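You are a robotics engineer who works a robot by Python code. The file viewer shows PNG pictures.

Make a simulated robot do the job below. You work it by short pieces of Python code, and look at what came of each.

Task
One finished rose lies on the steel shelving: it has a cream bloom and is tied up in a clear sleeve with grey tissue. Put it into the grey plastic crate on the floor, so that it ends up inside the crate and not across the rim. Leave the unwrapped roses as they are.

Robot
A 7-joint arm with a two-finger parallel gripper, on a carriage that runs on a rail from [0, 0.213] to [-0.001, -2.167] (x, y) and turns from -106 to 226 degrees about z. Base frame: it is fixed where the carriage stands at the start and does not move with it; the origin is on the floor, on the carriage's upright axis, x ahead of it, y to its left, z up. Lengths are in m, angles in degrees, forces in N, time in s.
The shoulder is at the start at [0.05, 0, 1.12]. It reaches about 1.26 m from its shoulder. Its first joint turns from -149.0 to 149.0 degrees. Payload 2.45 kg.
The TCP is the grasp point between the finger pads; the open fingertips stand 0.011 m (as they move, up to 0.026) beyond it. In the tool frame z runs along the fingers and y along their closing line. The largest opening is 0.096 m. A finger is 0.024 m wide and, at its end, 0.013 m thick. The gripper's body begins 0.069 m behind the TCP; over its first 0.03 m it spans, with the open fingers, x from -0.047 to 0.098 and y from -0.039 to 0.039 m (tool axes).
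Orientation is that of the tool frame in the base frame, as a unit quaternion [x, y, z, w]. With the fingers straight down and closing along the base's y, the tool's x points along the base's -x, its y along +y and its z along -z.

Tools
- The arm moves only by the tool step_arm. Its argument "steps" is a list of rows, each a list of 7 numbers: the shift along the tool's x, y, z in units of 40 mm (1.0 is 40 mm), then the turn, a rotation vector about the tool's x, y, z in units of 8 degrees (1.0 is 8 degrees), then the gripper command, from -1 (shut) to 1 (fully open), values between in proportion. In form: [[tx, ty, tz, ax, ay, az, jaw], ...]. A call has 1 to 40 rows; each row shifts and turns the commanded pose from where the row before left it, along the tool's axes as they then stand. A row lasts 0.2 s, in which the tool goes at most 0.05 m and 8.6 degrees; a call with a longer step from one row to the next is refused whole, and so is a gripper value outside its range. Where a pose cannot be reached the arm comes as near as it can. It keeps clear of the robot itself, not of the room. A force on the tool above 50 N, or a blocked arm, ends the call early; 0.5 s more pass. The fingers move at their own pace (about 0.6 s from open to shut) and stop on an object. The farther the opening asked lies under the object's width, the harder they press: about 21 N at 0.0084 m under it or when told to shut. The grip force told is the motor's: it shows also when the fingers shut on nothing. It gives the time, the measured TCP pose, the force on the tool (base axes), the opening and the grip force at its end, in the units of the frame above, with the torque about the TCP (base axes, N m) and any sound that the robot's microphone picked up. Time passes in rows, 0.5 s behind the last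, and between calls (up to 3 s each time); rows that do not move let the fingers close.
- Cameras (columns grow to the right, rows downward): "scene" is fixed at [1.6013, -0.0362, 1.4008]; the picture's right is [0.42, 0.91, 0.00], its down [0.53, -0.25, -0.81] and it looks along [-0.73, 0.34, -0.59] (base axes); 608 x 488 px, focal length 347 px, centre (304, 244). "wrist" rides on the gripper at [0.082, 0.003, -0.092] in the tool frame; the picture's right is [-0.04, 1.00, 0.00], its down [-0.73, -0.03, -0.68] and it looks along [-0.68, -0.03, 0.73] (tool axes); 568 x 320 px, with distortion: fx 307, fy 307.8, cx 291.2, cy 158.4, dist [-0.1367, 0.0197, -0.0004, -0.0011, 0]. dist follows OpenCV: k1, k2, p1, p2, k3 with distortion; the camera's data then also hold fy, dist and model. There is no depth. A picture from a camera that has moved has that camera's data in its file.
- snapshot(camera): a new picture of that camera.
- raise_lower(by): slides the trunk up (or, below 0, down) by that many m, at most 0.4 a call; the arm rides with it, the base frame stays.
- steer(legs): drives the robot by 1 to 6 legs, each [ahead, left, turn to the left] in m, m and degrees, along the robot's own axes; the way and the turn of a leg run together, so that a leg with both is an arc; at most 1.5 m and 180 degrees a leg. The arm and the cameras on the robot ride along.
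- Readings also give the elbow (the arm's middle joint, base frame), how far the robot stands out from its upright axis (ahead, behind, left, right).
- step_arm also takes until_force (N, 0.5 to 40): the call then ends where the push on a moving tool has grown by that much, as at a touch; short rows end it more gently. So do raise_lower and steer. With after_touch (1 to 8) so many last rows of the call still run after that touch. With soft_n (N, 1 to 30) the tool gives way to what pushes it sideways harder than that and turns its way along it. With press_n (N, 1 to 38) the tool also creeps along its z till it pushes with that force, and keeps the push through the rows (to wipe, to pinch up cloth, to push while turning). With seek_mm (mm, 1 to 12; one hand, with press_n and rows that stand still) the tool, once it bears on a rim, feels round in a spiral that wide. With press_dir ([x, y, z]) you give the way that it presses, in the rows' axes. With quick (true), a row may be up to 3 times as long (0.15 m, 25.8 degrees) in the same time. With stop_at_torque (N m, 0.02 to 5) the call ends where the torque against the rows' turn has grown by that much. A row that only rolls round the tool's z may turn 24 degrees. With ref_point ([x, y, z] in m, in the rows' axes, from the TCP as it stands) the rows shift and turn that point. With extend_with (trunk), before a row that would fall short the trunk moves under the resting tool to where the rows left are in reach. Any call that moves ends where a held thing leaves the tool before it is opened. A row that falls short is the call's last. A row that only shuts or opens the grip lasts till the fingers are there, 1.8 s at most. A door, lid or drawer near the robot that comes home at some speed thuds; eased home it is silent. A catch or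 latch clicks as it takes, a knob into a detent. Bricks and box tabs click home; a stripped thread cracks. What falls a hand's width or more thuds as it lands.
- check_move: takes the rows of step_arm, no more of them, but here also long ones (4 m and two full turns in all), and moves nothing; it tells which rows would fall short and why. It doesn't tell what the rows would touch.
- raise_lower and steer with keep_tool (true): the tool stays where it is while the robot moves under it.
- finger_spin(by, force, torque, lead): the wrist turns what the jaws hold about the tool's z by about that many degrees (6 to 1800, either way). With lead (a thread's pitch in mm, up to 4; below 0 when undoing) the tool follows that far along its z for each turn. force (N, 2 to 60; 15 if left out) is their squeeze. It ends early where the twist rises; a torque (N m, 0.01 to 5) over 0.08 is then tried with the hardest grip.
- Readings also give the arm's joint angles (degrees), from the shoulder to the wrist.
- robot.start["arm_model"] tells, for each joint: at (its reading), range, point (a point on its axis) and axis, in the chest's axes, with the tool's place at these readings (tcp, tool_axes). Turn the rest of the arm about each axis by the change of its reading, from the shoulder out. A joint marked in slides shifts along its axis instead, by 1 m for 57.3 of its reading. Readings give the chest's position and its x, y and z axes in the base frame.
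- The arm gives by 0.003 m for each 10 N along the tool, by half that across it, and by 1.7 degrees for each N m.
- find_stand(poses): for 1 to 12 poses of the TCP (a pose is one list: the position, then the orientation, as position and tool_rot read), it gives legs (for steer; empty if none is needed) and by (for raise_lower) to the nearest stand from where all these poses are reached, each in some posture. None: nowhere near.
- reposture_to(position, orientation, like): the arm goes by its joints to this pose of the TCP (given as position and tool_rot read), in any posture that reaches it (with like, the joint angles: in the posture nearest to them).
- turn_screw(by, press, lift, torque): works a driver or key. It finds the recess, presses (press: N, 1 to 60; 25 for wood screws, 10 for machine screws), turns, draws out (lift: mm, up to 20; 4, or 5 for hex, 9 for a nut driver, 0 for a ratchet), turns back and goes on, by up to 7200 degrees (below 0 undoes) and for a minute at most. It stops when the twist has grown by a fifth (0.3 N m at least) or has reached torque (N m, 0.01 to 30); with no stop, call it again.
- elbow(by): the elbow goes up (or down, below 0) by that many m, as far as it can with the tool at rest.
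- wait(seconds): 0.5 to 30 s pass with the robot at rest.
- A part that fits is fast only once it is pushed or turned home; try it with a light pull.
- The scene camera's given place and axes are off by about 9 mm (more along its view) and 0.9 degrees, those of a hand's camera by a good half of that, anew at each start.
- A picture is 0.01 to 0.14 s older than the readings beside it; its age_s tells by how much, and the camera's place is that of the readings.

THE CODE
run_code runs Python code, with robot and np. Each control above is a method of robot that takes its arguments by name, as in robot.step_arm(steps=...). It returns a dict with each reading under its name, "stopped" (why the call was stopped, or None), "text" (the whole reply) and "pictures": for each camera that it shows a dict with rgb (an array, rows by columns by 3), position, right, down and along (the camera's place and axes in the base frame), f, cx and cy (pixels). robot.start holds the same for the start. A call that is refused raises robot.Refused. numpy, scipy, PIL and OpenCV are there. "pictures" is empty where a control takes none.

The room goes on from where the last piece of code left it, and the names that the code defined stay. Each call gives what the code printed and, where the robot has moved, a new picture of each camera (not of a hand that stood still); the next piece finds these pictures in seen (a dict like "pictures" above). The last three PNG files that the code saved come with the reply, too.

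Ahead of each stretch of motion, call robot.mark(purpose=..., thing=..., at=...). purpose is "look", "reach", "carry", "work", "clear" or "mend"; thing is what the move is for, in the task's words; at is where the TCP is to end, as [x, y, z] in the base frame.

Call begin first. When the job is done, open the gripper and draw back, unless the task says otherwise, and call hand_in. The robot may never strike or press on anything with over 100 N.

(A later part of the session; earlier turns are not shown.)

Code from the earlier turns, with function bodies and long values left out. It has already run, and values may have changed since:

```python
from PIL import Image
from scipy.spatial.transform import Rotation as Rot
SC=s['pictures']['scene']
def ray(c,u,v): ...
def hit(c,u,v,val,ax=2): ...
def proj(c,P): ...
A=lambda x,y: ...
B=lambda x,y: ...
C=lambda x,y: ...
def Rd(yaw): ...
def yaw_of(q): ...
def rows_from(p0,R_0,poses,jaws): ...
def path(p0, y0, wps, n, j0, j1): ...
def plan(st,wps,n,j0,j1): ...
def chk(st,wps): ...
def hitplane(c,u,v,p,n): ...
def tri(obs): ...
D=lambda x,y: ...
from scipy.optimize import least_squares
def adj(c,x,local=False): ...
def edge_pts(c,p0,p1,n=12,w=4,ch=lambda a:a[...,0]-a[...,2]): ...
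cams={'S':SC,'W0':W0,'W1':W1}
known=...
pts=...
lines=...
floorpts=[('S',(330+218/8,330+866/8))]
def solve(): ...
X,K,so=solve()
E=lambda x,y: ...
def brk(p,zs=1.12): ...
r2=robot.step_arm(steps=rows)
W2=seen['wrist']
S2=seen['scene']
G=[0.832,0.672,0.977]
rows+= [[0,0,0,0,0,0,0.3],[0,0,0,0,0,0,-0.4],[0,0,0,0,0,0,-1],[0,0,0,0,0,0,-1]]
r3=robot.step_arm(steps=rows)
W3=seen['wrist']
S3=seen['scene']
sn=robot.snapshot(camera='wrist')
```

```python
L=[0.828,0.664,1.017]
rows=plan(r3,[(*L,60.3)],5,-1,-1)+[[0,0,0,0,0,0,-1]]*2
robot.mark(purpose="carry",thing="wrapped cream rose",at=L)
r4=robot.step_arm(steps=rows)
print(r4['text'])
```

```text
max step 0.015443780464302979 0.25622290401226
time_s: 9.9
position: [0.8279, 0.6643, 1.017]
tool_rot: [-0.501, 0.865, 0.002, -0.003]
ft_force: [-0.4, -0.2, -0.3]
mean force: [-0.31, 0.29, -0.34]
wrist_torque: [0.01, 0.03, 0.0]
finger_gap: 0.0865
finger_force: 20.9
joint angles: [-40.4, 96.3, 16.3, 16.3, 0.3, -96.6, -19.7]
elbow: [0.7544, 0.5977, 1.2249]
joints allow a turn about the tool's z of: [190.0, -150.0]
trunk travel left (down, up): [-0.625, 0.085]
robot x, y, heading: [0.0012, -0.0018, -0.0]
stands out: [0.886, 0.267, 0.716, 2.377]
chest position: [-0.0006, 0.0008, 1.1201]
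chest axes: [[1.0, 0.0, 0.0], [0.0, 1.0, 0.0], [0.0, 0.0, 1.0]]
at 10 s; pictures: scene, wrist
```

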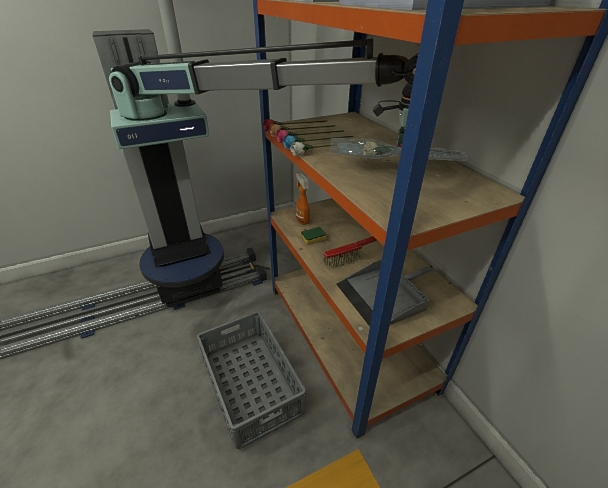

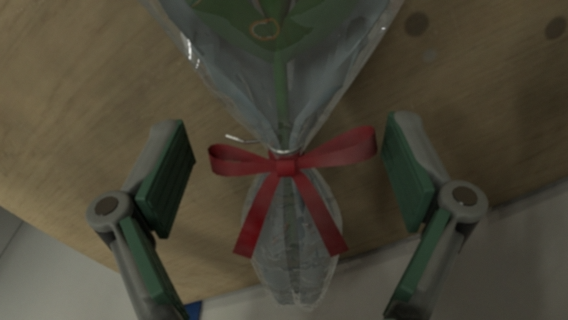

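```python
W4=seen['wrist'];S4=seen['scene']
wps=[(0.818,0.46,1.02,59),(0.79,0.255,1.012,40),(0.752,0.145,0.90,13),(0.741,0.126,0.70,3.8)]
poses,_=path(r4['position'],yaw_of(r4['tool_rot']),wps,27,-1,-1)
outline=np.array([[0.228,0.065,0],[0.228,-0.065,0],[0.09,0.065,0.033],[0.09,-0.065,0.033],[-0.19,0.025,0.033],[-0.19,-0.025,0.033]])
for p,R in poses:
    o=p+R.apply(outline); ins=o[o[:,1]>0.40]
    assert len(ins)==0 or (ins[:,2].min()>0.975 and ins[:,0].min()>0.63 and ins[:,0].max()<1.03),(p,o)
    assert brk(p)[2]<1.31 or brk(p)[1]<0.36
rows=plan(r4,wps,27,-1,-1)
c=robot.check_move(steps=rows)['text'];print(c)
if 'fall short' not in c or c.lower().startswith('no'):
    robot.mark(purpose="carry",thing="wrapped cream rose",at=[0.741,0.126,0.30])
    r5=robot.step_arm(steps=rows);print(r5['text'])
    if r5['stopped'] is None and r5['finger_gap']>0.08:
        r6=robot.raise_lower(by=-0.4);print(r6['text'])
```

```text
max step 0.03610861224942977 6.368375029474634
every row is in reach
time_s: 15.8
position: [0.7459, 0.1254, 0.6988]
tool_rot: [-0.035, 0.999, 0.001, 0.001]
ft_force: [0.5, -0.2, 0.3]
wrist_torque: [-0.02, -0.01, 0.01]
finger_gap: 0.0865
finger_force: 20.9
joint angles: [-10.2, 73.9, 7.9, 7.9, 0.1, -73.8, 6.0]
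elbow: [0.6513, 0.1082, 0.9406]
joints allow a turn about the tool's z of: [160.0, -170.0]
trunk travel left (down, up): [-0.625, 0.085]
robot x, y, heading: [0.0012, -0.0018, -0.0]
stands out: [0.793, 0.267, 0.423, 2.377]
chest position: [-0.0006, 0.0008, 1.1201]
chest axes: [[1.0, 0.0, 0.0], [0.0, 1.0, 0.0], [0.0, 0.0, 1.0]]
time_s: 21.3
position: [0.7454, 0.1253, 0.2999]
tool_rot: [-0.036, 0.999, 0.001, 0.001]
ft_force: [0.3, -0.2, -0.3]
wrist_torque: [-0.02, 0.02, -0.01]
finger_gap: 0.0865
finger_force: 20.8
joint angles: [-10.2, 73.9, 7.9, 7.9, 0.1, -73.8, 6.0]
elbow: [0.6514, 0.1085, 0.5456]
trunk travel left (down, up): [-0.225, 0.485]
robot x, y, heading: [0.0012, -0.0018, -0.0]
stands out: [0.794, 0.267, 0.423, 2.377]
chest position: [-0.0008, 0.0003, 0.72]
chest axes: [[1.0, 0.0, 0.0], [0.0, 1.0, 0.0], [0.0, 0.0, 1.0]]
at 21 s; pictures: scene, wrist
```

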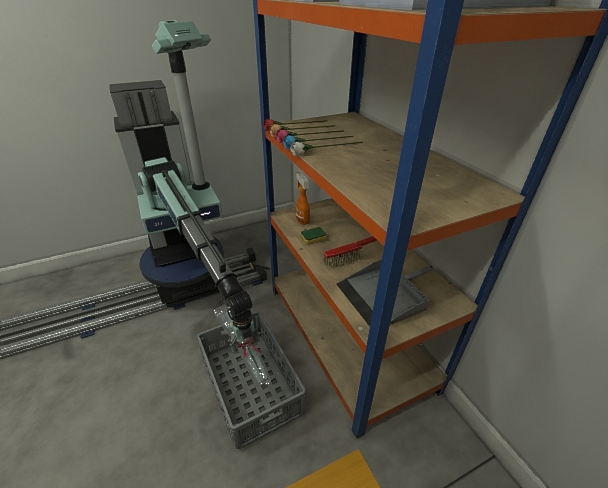

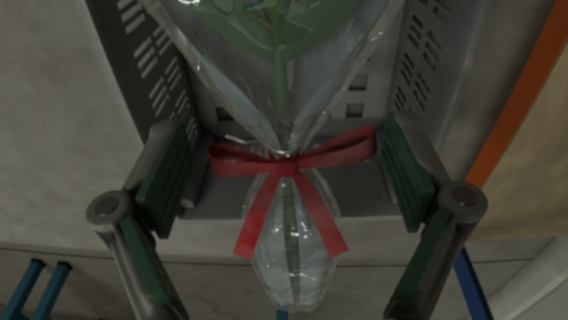

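```python
W6=seen['wrist'];S6=seen['scene'];K['W6']=adj(W6,X[6:12])
def stack(cam,n=8):
    out=[]
    for i in range(n):
        r=robot.snapshot(camera=cam);out.append(r['pictures'][cam]['rgb'].astype(float))
    return np.mean(out,0)
def gam(a,g=0.7): return Image.fromarray((255*np.clip(a/200,0,1)**g).astype(np.uint8))
try:
    Sm=stack('scene',4);Wm=stack('wrist',4)
except Exception as e:
    print(e);Sm=S6['rgb'].astype(float);Wm=W6['rgb'].astype(float)
gam(Sm).crop((180,285,320,460)).resize((1120,1400),Image.BICUBIC).save('a.png')
gam(Wm).resize((1704,960),Image.BICUBIC).save('b.png')
gam(S4['rgb'].astype(float)).crop((320,120,480,185)).resize((1600,650),Image.BICUBIC).save('c.png')
for p in [(0.498,-0.0386),(0.4797,0.2571),(0.9454,0.2889),(0.968,-0.0084)]: print(proj(K['W6'],[*p,0.15])*3,proj(K['W6'],[*p,0.0])*3)
```

```text
[-27666.2869 -51388.7092] [  123.9821 -1352.9497]
[ 39754.7652 -82307.3483] [ 1561.2016 -1520.8936]
[1247.6734  595.7132] [1164.3109  378.2727]
[536.4173 618.5919] [608.7371 398.9132]
at 21 s; pictures: a.png, b.png, c.png
```

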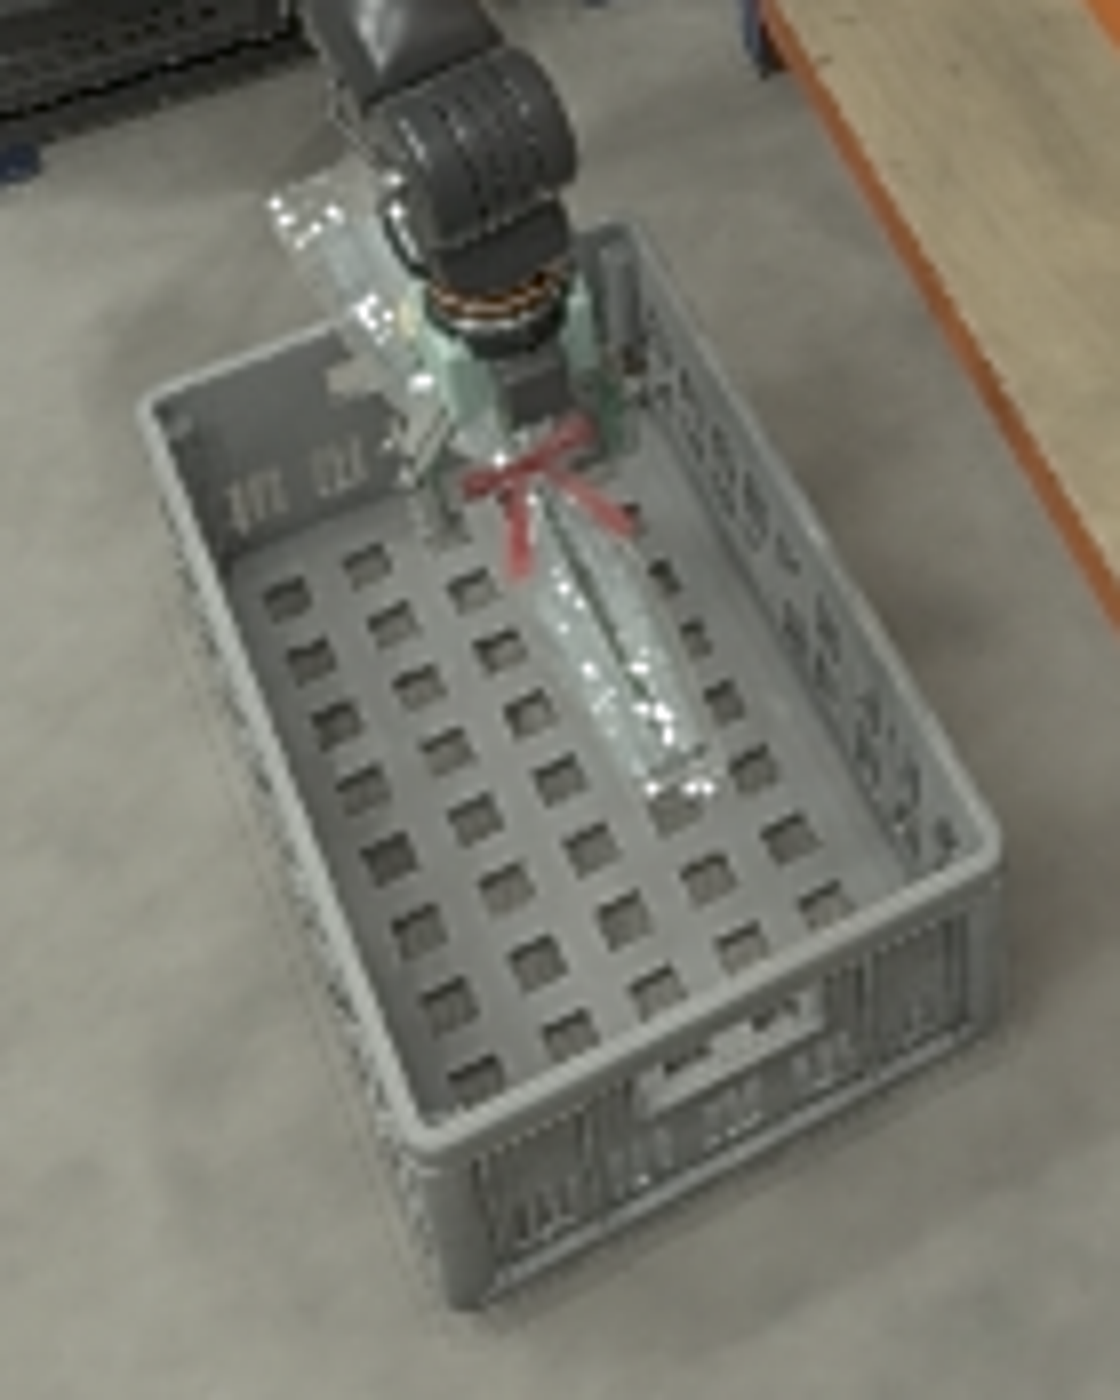

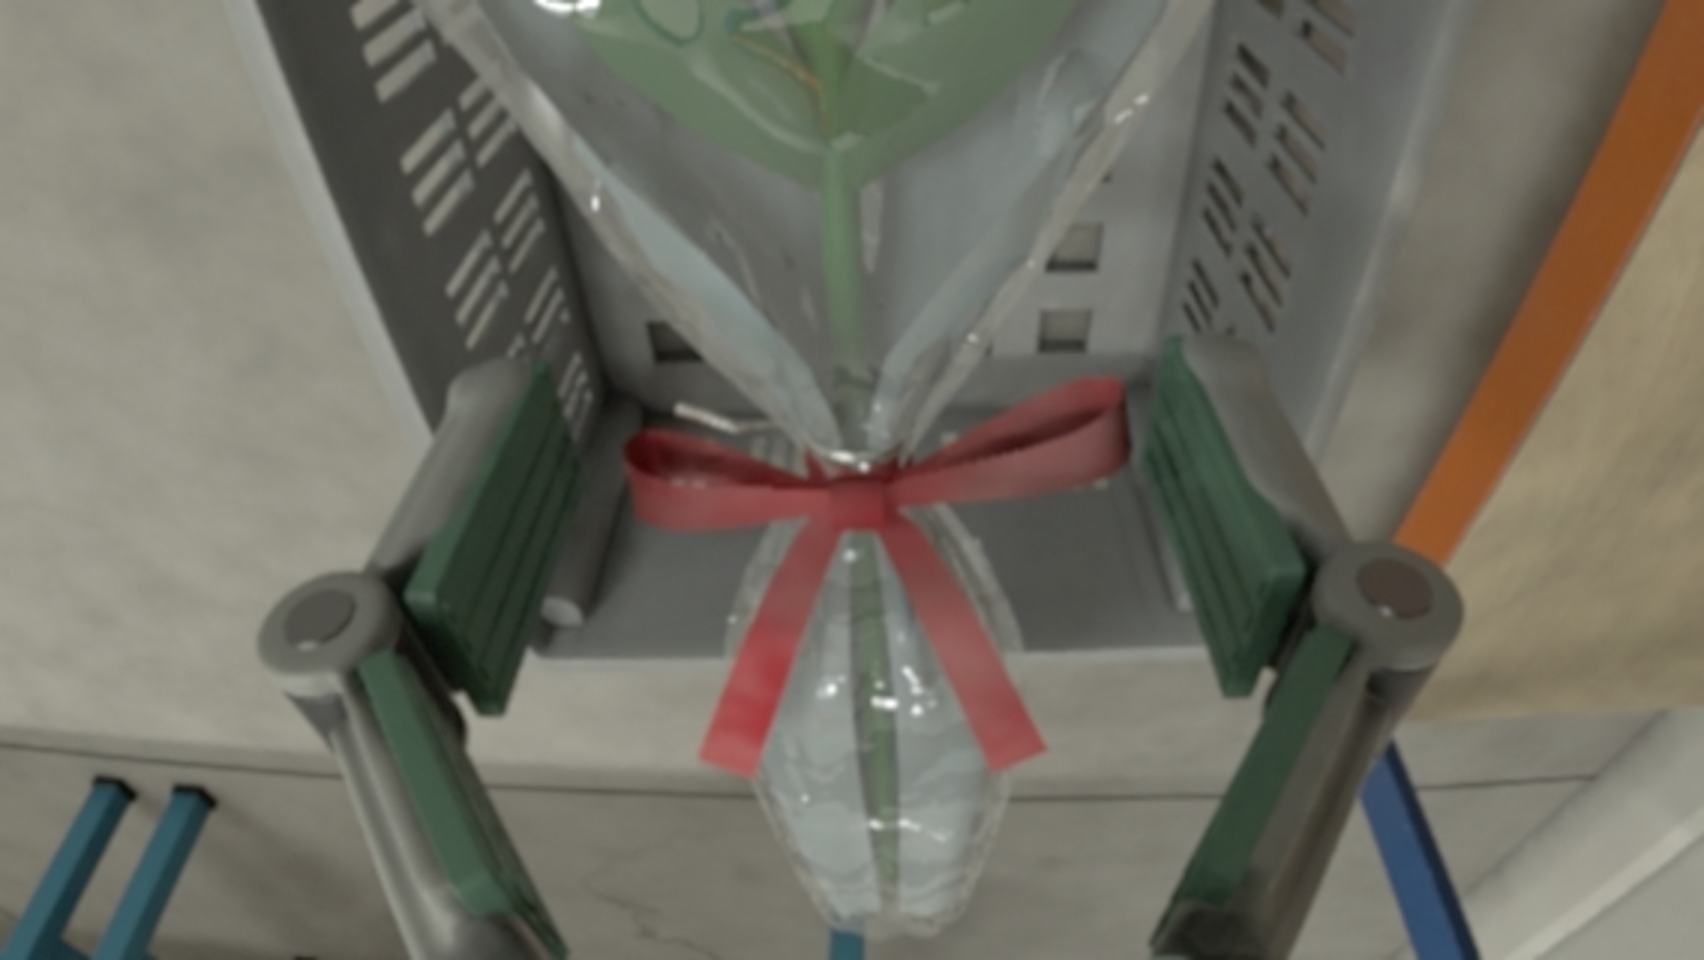

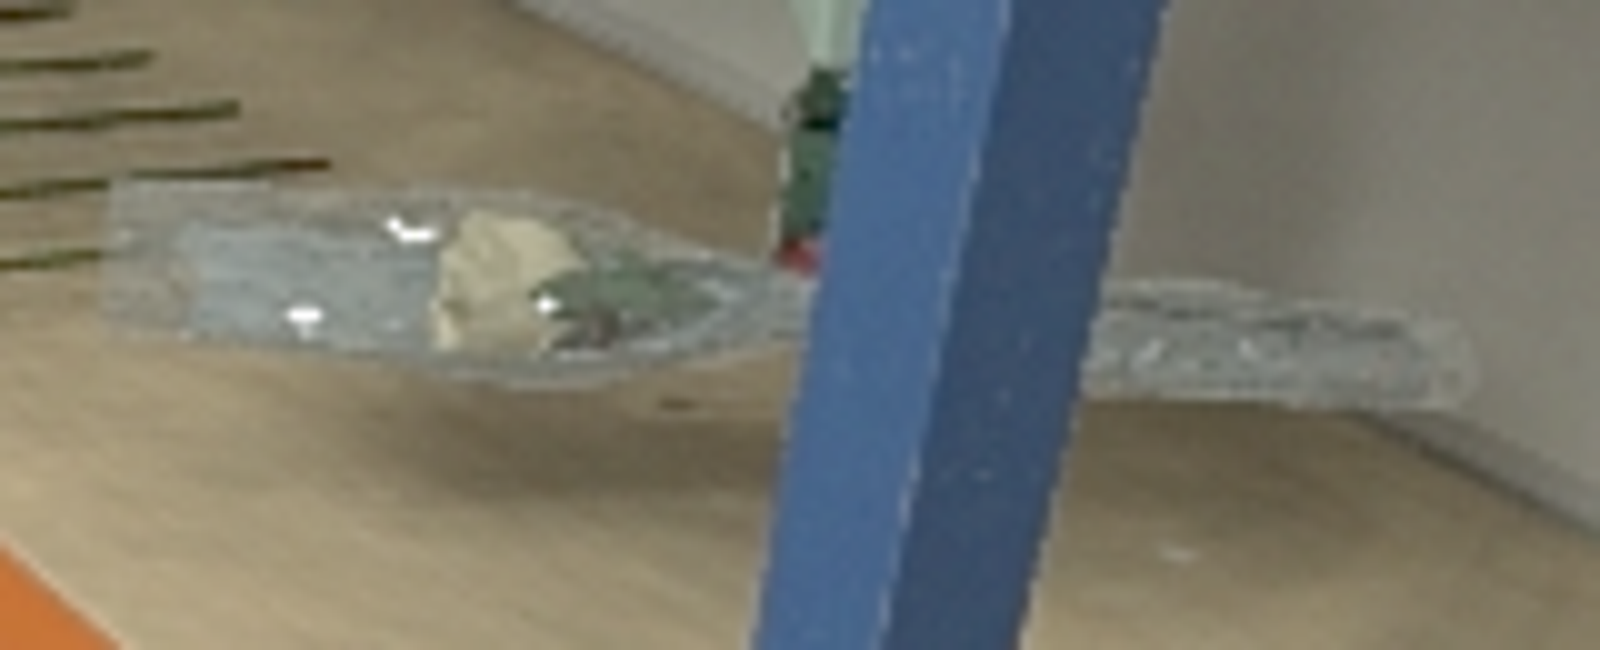

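```python
F=lambda x,y:(180+x/8,285+y/8)
cams.update(W2=W2,W3=W3,W6=W6)
R6=Rot.from_quat(r6['tool_rot']);p6=np.array(r6['position'])
def ridge(c,p0,p1,n=10,w=2.5,img=None):
    from scipy.ndimage import map_coordinates,gaussian_filter
    I=gaussian_filter((c['rgb'] if img is None else img).astype(float).mean(2),0.7)
    p0=np.array(p0,float);p1=np.array(p1,float);d=(p1-p0)/np.linalg.norm(p1-p0);nr=np.array([-d[1],d[0]]);out=[]
    for t in np.linspace(0,1,n):
        q=p0+t*(p1-p0);ss=np.arange(-w,w+.01,0.1);pp=q+ss[:,None]*nr
        v=map_coordinates(I,[pp[:,1]-.5,pp[:,0]-.5],order=3);out.append(pp[np.argmax(v)])
    return np.array(out)
# rim centre lines
cl=[('S',ridge(SC,B(160,270),B(510,133)),'x-'),('S',ridge(SC,B(410,918),B(840,698)),'x+'),
    ('S',ridge(SC,B(137,320),B(345,880)),'y-'),('S',ridge(SC,B(565,160),B(850,625)),'y+'),
    ('W6',np.array([(570,663),(700,662),(1040,656),(1180,650)])/3,'x+'),
    ('W6',np.array([(243,0),(325,215),(415,420)])/3,'y-'),('W6',np.array([(1462,0),(1405,190),(1315,450)])/3,'y+')]
pts.update({'hole1':[('W6',1064/3,331/3),('S',*F(826,905))],'hole2':[('W6',1075/3,247/3),('S',*F(789,838))],
            'knot':[('W1',*E(540,1012)),('W2',288,108)],'loopR':[('W1',*E(742,962)),('W2',354,88),('S',*C(795,272))],
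            'sp1':[('W2',409,12),('W3',454,36)],'sp2':[('W2',337,138.5),('W3',351,187)],'sp3':[('W2',423,42),('W3',467,74)]})
pts['foot']+=[('W6',113/3,788/3)] if False else []
known2=known+[('S',F(527,470),p6+R6.apply([-0.003,0,0.0]))]
def solve2(use_holes=True):
    names=[n for n in pts if use_holes or not n.startswith('hole')]
    x0=np.r_[X[:18],0.723,0.125,0.066,0.46,0.29,0.16,np.concatenate([tri([(cams[c],u,v) for c,u,v in pts[n]])[0] for n in names])]
    def cm(x): return {k:adj(c,x[:6] if k=='S' else x[6:12]) for k,c in cams.items()}
    def res(x):
        K=cm(x);r=list(x[:3]/[0.005,0.005,0.008])+list(x[3:6]/0.009)+list(x[6:9]/0.003)+list(x[9:12]/0.005)
        for c,uv,Y in known2: r+=list((proj(K[c],Y)-uv)/0.6)
        for i,n in enumerate(names):
            Y=x[24+3*i:27+3*i]
            for c,u,v in pts[n]: r+=list((proj(K[c],Y)-[u,v])/1.0)
            if n.startswith('foot'): r.append(Y[2]/0.01)
            if n in('sp1','sp2','sp3'): r.append((Y[2]-x[14])/0.002)
        yf,xr,zt,zb,zu,ya=x[12:18];ex=np.array([np.cos(ya),np.sin(ya),0]);ey=np.array([-np.sin(ya),np.cos(ya),0])
        for c,pp,n in lines:
            z={'top':zt,'bot':zb,'up':zu,'upR':zu,'topR':zt}[n];p=np.array([xr,yf,z]);e=ey if n.endswith('R') else ex
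            o=K[c]['position'];nm=np.cross(e,p-o);nm/=np.linalg.norm(nm)
            for u,v in pp: r.append(ray(K[c],u,v)[1]@nm*K[c]['f']/1.5)
        for c,uv in floorpts: r+=list((proj(K[c],np.array([xr,yf,0])+0.002*ex-0.002*ey)-uv)/1.0)
        cx,cy,th,Lc,Wc,h=x[18:24];ex=np.array([np.cos(th),np.sin(th),0]);ey=np.array([-np.sin(th),np.cos(th),0])
        for c,pp,n in cl:
            sg=1 if n[1]=='+' else -1
            p=np.array([cx,cy,h])+(sg*Lc/2*ex if n[0]=='x' else sg*Wc/2*ey);e=ey if n[0]=='x' else ex
            o=K[c]['position'];nm=np.cross(e,p-o);nm/=np.linalg.norm(nm)
            for u,v in pp: r.append(ray(K[c],u,v)[1]@nm*K[c]['f']/1.2)
        return np.array(r)
    so=least_squares(res,x0,loss='soft_l1',x_scale=0.01)
    x=so.x;sd=np.sqrt(np.diag(np.linalg.inv(so.jac.T@so.jac)))
    print('cost',so.cost,'S',x[:6],'W',x[6:12]);print('shelf',x[12:18]);print('crate',x[18:24],sd[18:24])
    for i,n in enumerate(names): print(n,x[24+3*i:27+3*i],end='; ')
    print();return x,cm(x),so
X2,K2,so=solve2(False);print(np.round(so.fun[12:20],1),np.round(so.fun[-50:],1))
for n in('hole1','hole2'): print(n,tri([(K2[c],u,v) for c,u,v in pts[n]]))
# rose ends in the tool frame: views at pose 3/4 and pose 6
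def intool(c,r):
    R=Rot.from_quat(r['tool_rot']).inv();d=dict(c);d['position']=R.apply(c['position']-np.array(r['position']))
    for k in('right','down','along'): d[k]=R.apply(np.array(c[k]))
    return d
T4=intool(K2['S'],r4);T6=intool(K2['S'],r6);TW=intool(K2['W6'],r6);T1=intool(K2['W1'],r3)
C4=lambda x,y:(320+x/10,120+y/10)
print('head corner -y',tri([(T4,*C4(98,330)),(T6,*F(268,197)),(T1,*E(185,285))]))
print('head corner +y',hit(T4,*C4(108,180),0.0))
print('head edge',[hit(T6,*F(*p),0.0) for p in [(268,197),(340,163)]])
print('tail',tri([(T4,*C4(1478,365)),(T6,*F(685,795)),(TW,895/3,935/3)]))
```

```text
cost 16.901827358953884 S [ 0.0002 -0.0013 -0.007  -0.0113  0.0099  0.0025] W [ 0.0004 -0.002  -0.0002  0.0053  0.0011  0.0022]
shelf [ 0.4226  1.1274  0.947   0.9061  1.3301 -0.0013]
crate [0.7329 0.1225 0.0605 0.4605 0.2889 0.171 ] [0.0022 0.0015 0.0066 0.0034 0.002  0.002 ]
stem [0.5838 0.6838 0.9522]; bloom [0.7814 0.5862 0.9732]; corner [0.7774 0.4507 0.9803]; spot [1.0235 0.4425 0.526 ]; dp1 [0.811  0.4744 0.5262]; dp2 [1.0475 0.4746 0.5282]; foot [1.4459 0.1292 0.0023]; foot2 [ 1.9242  0.1325 -0.0001]; foot3 [ 2.056   0.3364 -0.0008]; knot [0.8345 0.6757 0.9776]; loopR [0.7981 0.685  0.9752]; sp1 [0.7529 0.673  0.9472]; sp2 [0.8286 0.7339 0.9462]; sp3 [0.7516 0.6941 0.9467]; 
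[ 0.3  0.2 -1.6 -1.1  0.1  0.6 -0.  -0.3] [-0.1 -0.1 -0.1 -0.1 -0.1 -0.   0.2  0.1  0.1  0.2  0.   0.  -0.1 -0.
 -0.1 -0.1  0.   0.   0.1 -0.2  0.2  0.2  0.1  0.1  0.  -0.  -0.   0.
  0.1 -0.   0.1  0.   0.1 -0.1 -0.  -0.2 -0.1 -0.2 -0.1 -0.2  0.1  0.1
 -0.2  0.1  0.  -0.3  0.2 -0.2  0.1  0.3]
hole1 (array([0.8825, 0.216 , 0.0545]), [0.0011, 0.0011])
hole2 (array([0.8409, 0.213 , 0.0556]), [0.0005, 0.0005])
head corner -y (array([ 0.222 , -0.059 , -0.0039]), [0.0022, 0.0043, 0.0031])
head corner +y [0.2203 0.0675 0.    ]
head edge [array([ 0.2284, -0.0543,  0.    ]), array([ 0.2332, -0.0129,  0.    ])]
tail (array([-0.1898, -0.0019,  0.0131]), [0.0034, 0.0009, 0.0033])
at 21 s; pictures: none, as the robot has not moved
```

```python
print('floor',tri([(K2['W6'],1075/3,247/3),(K2['S'],*F(826,905))]))
T=[0.7515,0.1235,0.075]
rows=plan(r6,[(0.7513,0.1237,0.22,3.6),(*T,3.5)],12,-1,-1)
c=robot.check_move(steps=rows)['text'];print(c)
if c.startswith('every row'):
    robot.mark(purpose="carry",thing="wrapped cream rose",at=[0.7515,0.1235,0.045])
    r7=robot.step_arm(steps=rows);print(r7['text'])
```

```text
floor (array([0.8619, 0.2237, 0.0162]), [0.0006, 0.0006])
max step 0.02348507684669343 0.18856266368417798
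every row is in reach
time_s: 24.1
position: [0.7526, 0.1241, 0.0745]
tool_rot: [-0.032, 0.999, 0.001, 0.0]
ft_force: [0.1, 0.4, -0.2]
wrist_torque: [-0.01, -0.05, -0.01]
finger_gap: 0.0865
finger_force: 20.8
joint angles: [-9.9, 58.9, 10.7, 10.7, 0.1, -58.8, 6.2]
elbow: [0.6677, 0.1076, 0.3433]
joints allow a turn about the tool's z of: [160.0, -180.0]
trunk travel left (down, up): [-0.225, 0.485]
robot x, y, heading: [0.0012, -0.0018, -0.0]
stands out: [0.8, 0.267, 0.423, 2.377]
chest position: [-0.0008, 0.0003, 0.72]
chest axes: [[1.0, 0.0, 0.0], [0.0, 1.0, 0.0], [0.0, 0.0, 1.0]]
at 24 s; pictures: scene, wrist
```

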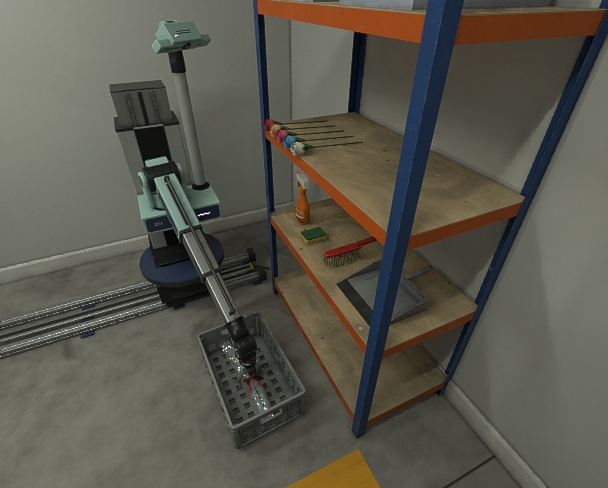

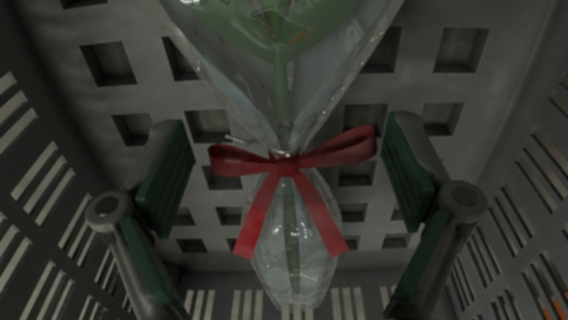

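```python
robot.mark(purpose="carry",thing="wrapped cream rose",at=[0.7526,0.1241,0.045])
r8=robot.step_arm(steps=[[0,0,0.1,0,0,0,-1]]*6+[[0,0,0.05,0,0,0,-1]]*6,until_force=2.0)
print(r8['text'])
```

```text
time_s: 27.1
position: [0.7523, 0.1234, 0.0407]
tool_rot: [-0.032, 0.999, 0.0, 0.0]
ft_force: [-0.3, -0.1, 1.1]
wrist_torque: [-0.03, 0.01, -0.01]
finger_gap: 0.0865
finger_force: 20.7
joint angles: [-10.0, 57.0, 11.2, 11.2, 0.0, -57.0, 6.3]
elbow: [0.6673, 0.1098, 0.3115]
joints allow a turn about the tool's z of: [160.0, -180.0]
trunk travel left (down, up): [-0.225, 0.485]
robot x, y, heading: [0.0012, -0.0018, -0.0]
stands out: [0.8, 0.267, 0.423, 2.377]
chest position: [-0.0008, 0.0003, 0.7199]
chest axes: [[1.0, 0.0, 0.0], [0.0, 1.0, 0.0], [0.0, 0.0, 1.0]]
stopped in row 12: the force on the tool changed by as much as was asked; the commanded pose now lies on the row's line, as far along as the tool got
at 27 s; pictures: scene, wrist
```

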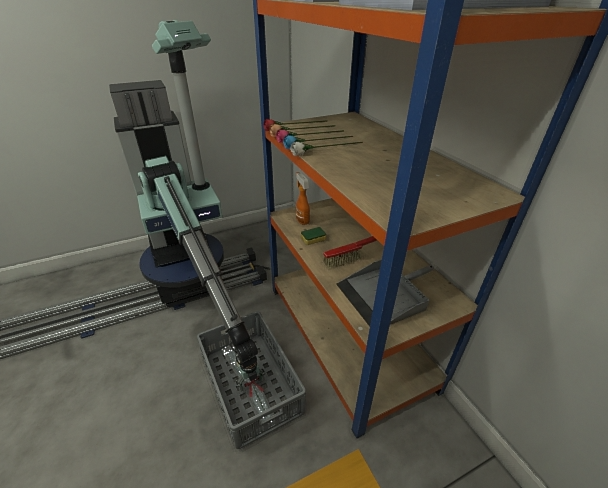

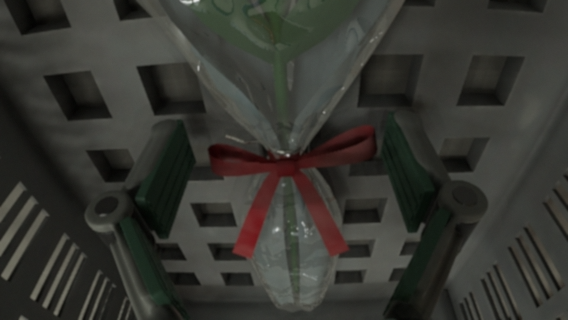

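```python
U=[0.7523,0.1234,0.36]
rows=[[0,0,0,0,0,0,1]]*2+[[0,0,-0.1,0,0,0,1]]
st=dict(r8);st['position']=np.array(r8['position'])+[0,0,0.004]
rows+=plan(st,[(*U,yaw_of(r8['tool_rot']))],13,1,1)
robot.mark(purpose="clear",thing="wrapped cream rose",at=U)
r9=robot.step_arm(steps=rows);print(r9['text'])
```

```text
max step 0.029745283018867974 7.951386703658792e-16
time_s: 31.0
position: [0.7525, 0.1241, 0.3597]
tool_rot: [-0.032, 0.999, 0.0, 0.0]
ft_force: [-0.2, 0.3, 0.4]
wrist_torque: [-0.03, 0.04, 0.03]
finger_gap: 0.0958
finger_force: 0.1
joint angles: [-10.0, 78.6, 7.6, 7.6, 0.0, -78.6, 6.3]
elbow: [0.6545, 0.1066, 0.5951]
joints allow a turn about the tool's z of: [160.0, -170.0]
trunk travel left (down, up): [-0.225, 0.485]
robot x, y, heading: [0.0012, -0.0018, -0.0]
stands out: [0.799, 0.267, 0.423, 2.377]
chest position: [-0.0008, 0.0003, 0.7199]
chest axes: [[1.0, 0.0, 0.0], [0.0, 1.0, 0.0], [0.0, 0.0, 1.0]]
at 31 s; pictures: scene, wrist
```

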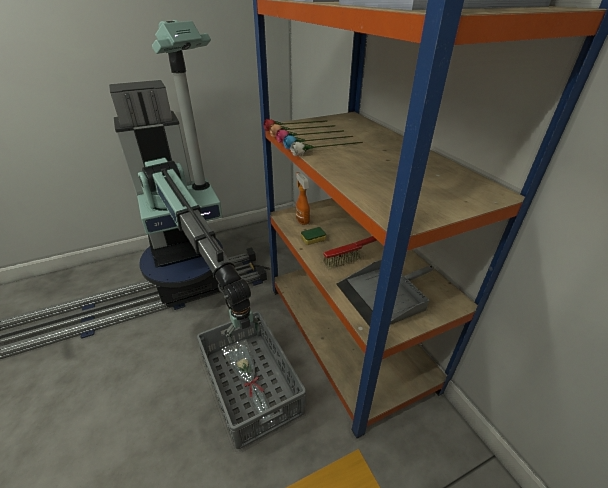

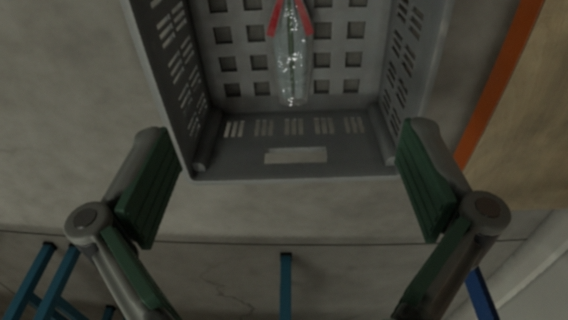

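```python
a=SC['rgb'].astype(float);b=seen['scene']['rgb'].astype(float)
gam(b).crop((180,295,320,460)).resize((980,1155),Image.BICUBIC).save('a.png')
o=Image.new('RGB',(1500,750));o.paste(gam(a).crop((250,100,400,250)).resize((750,750),Image.BICUBIC),(0,0));o.paste(gam(b).crop((250,100,400,250)).resize((750,750),Image.BICUBIC),(750,0));o.save('b.png')
Image.fromarray(np.clip(np.abs(a-b*a.mean()/b.mean())*4,0,255).astype(np.uint8)).resize((1216,976)).save('c.png')
```

```text
at 31 s; pictures: a.png, b.png, c.png
```

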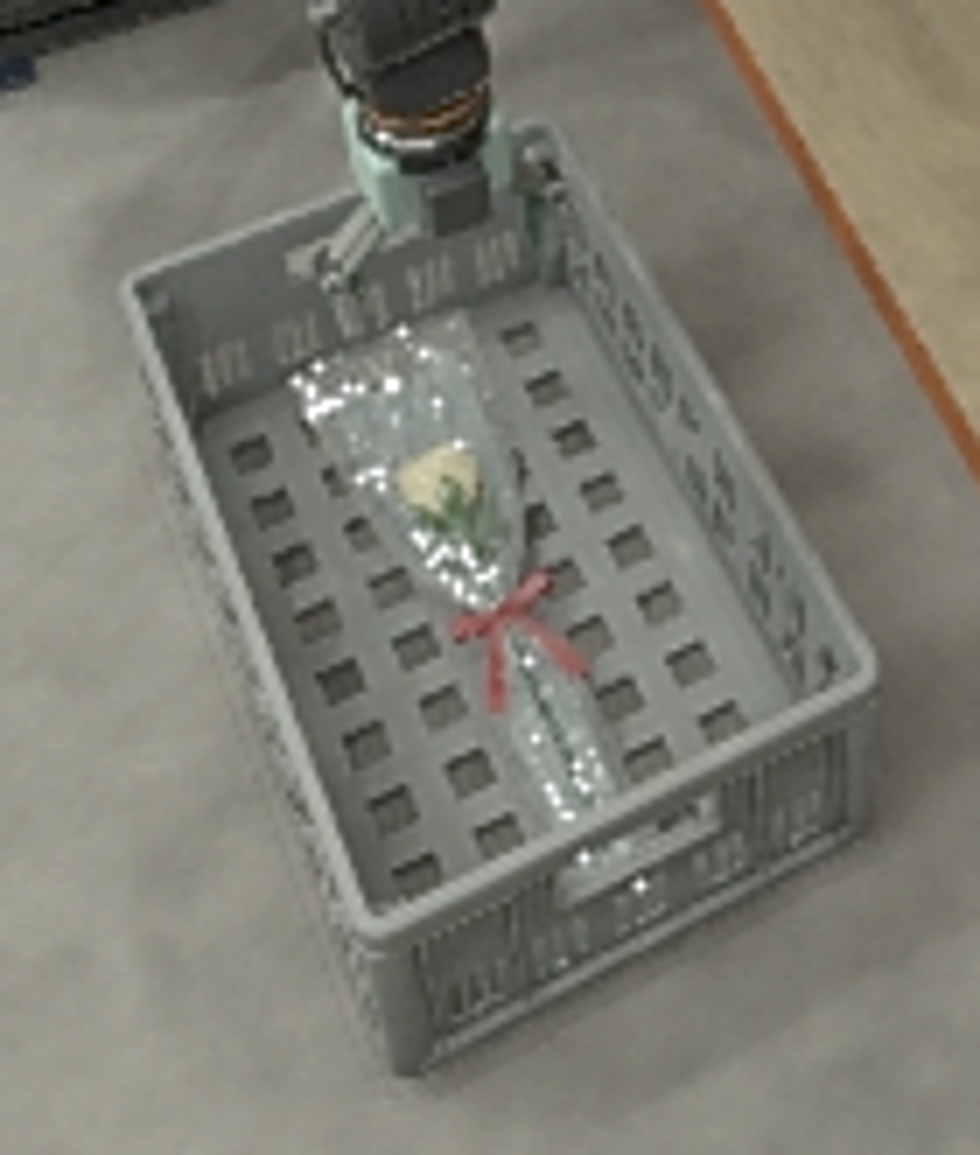

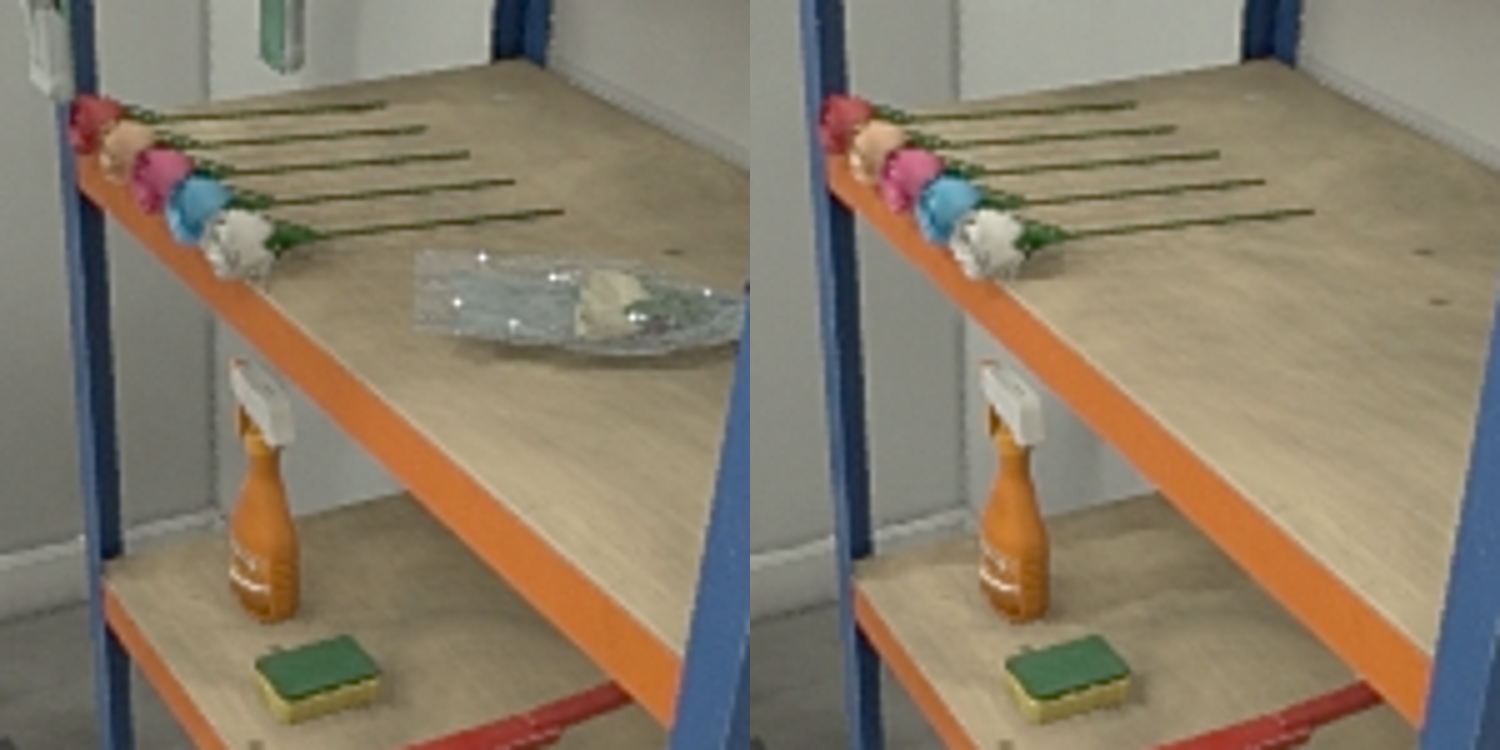

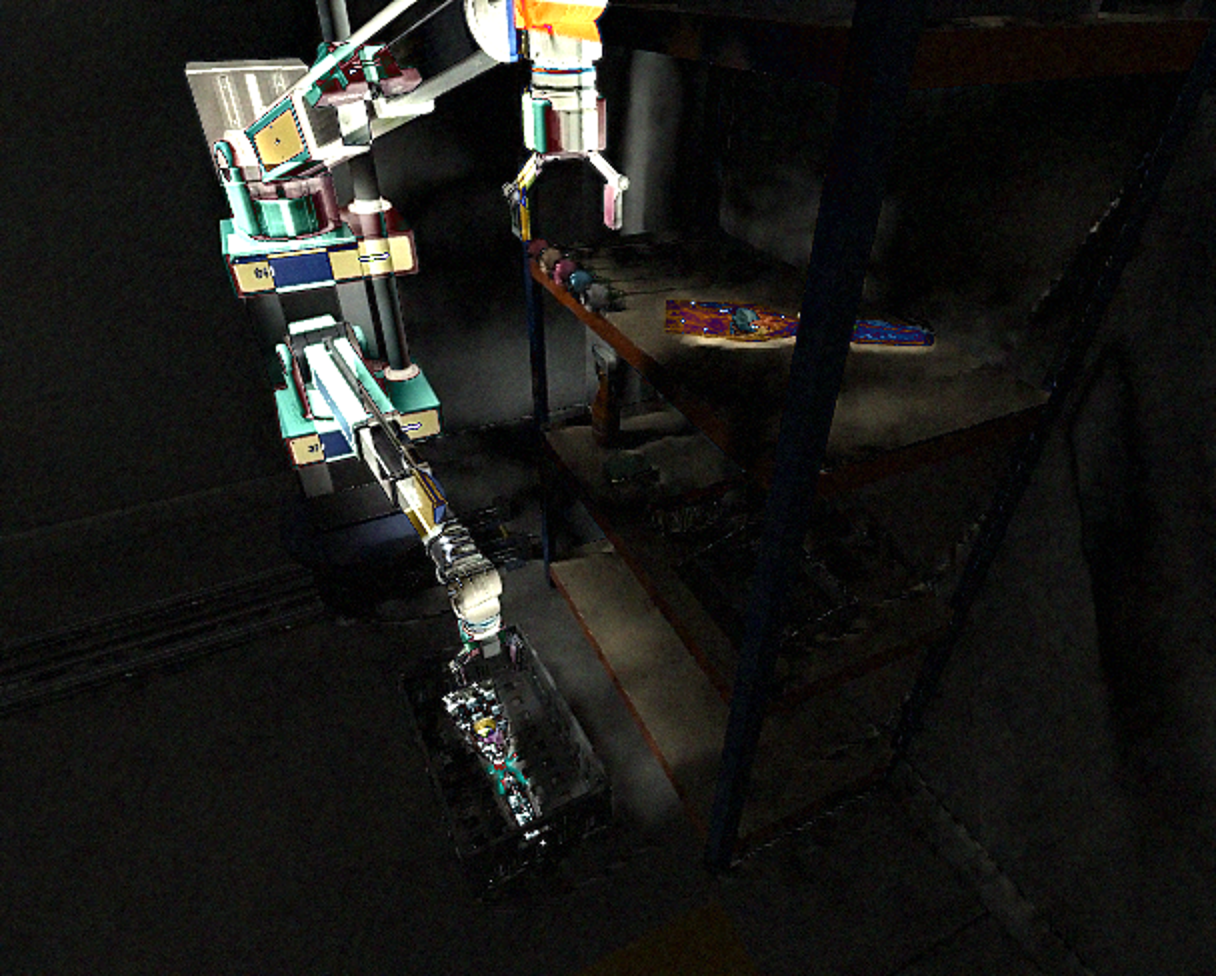

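Request:
hand_in()

```text
Handed in.
```

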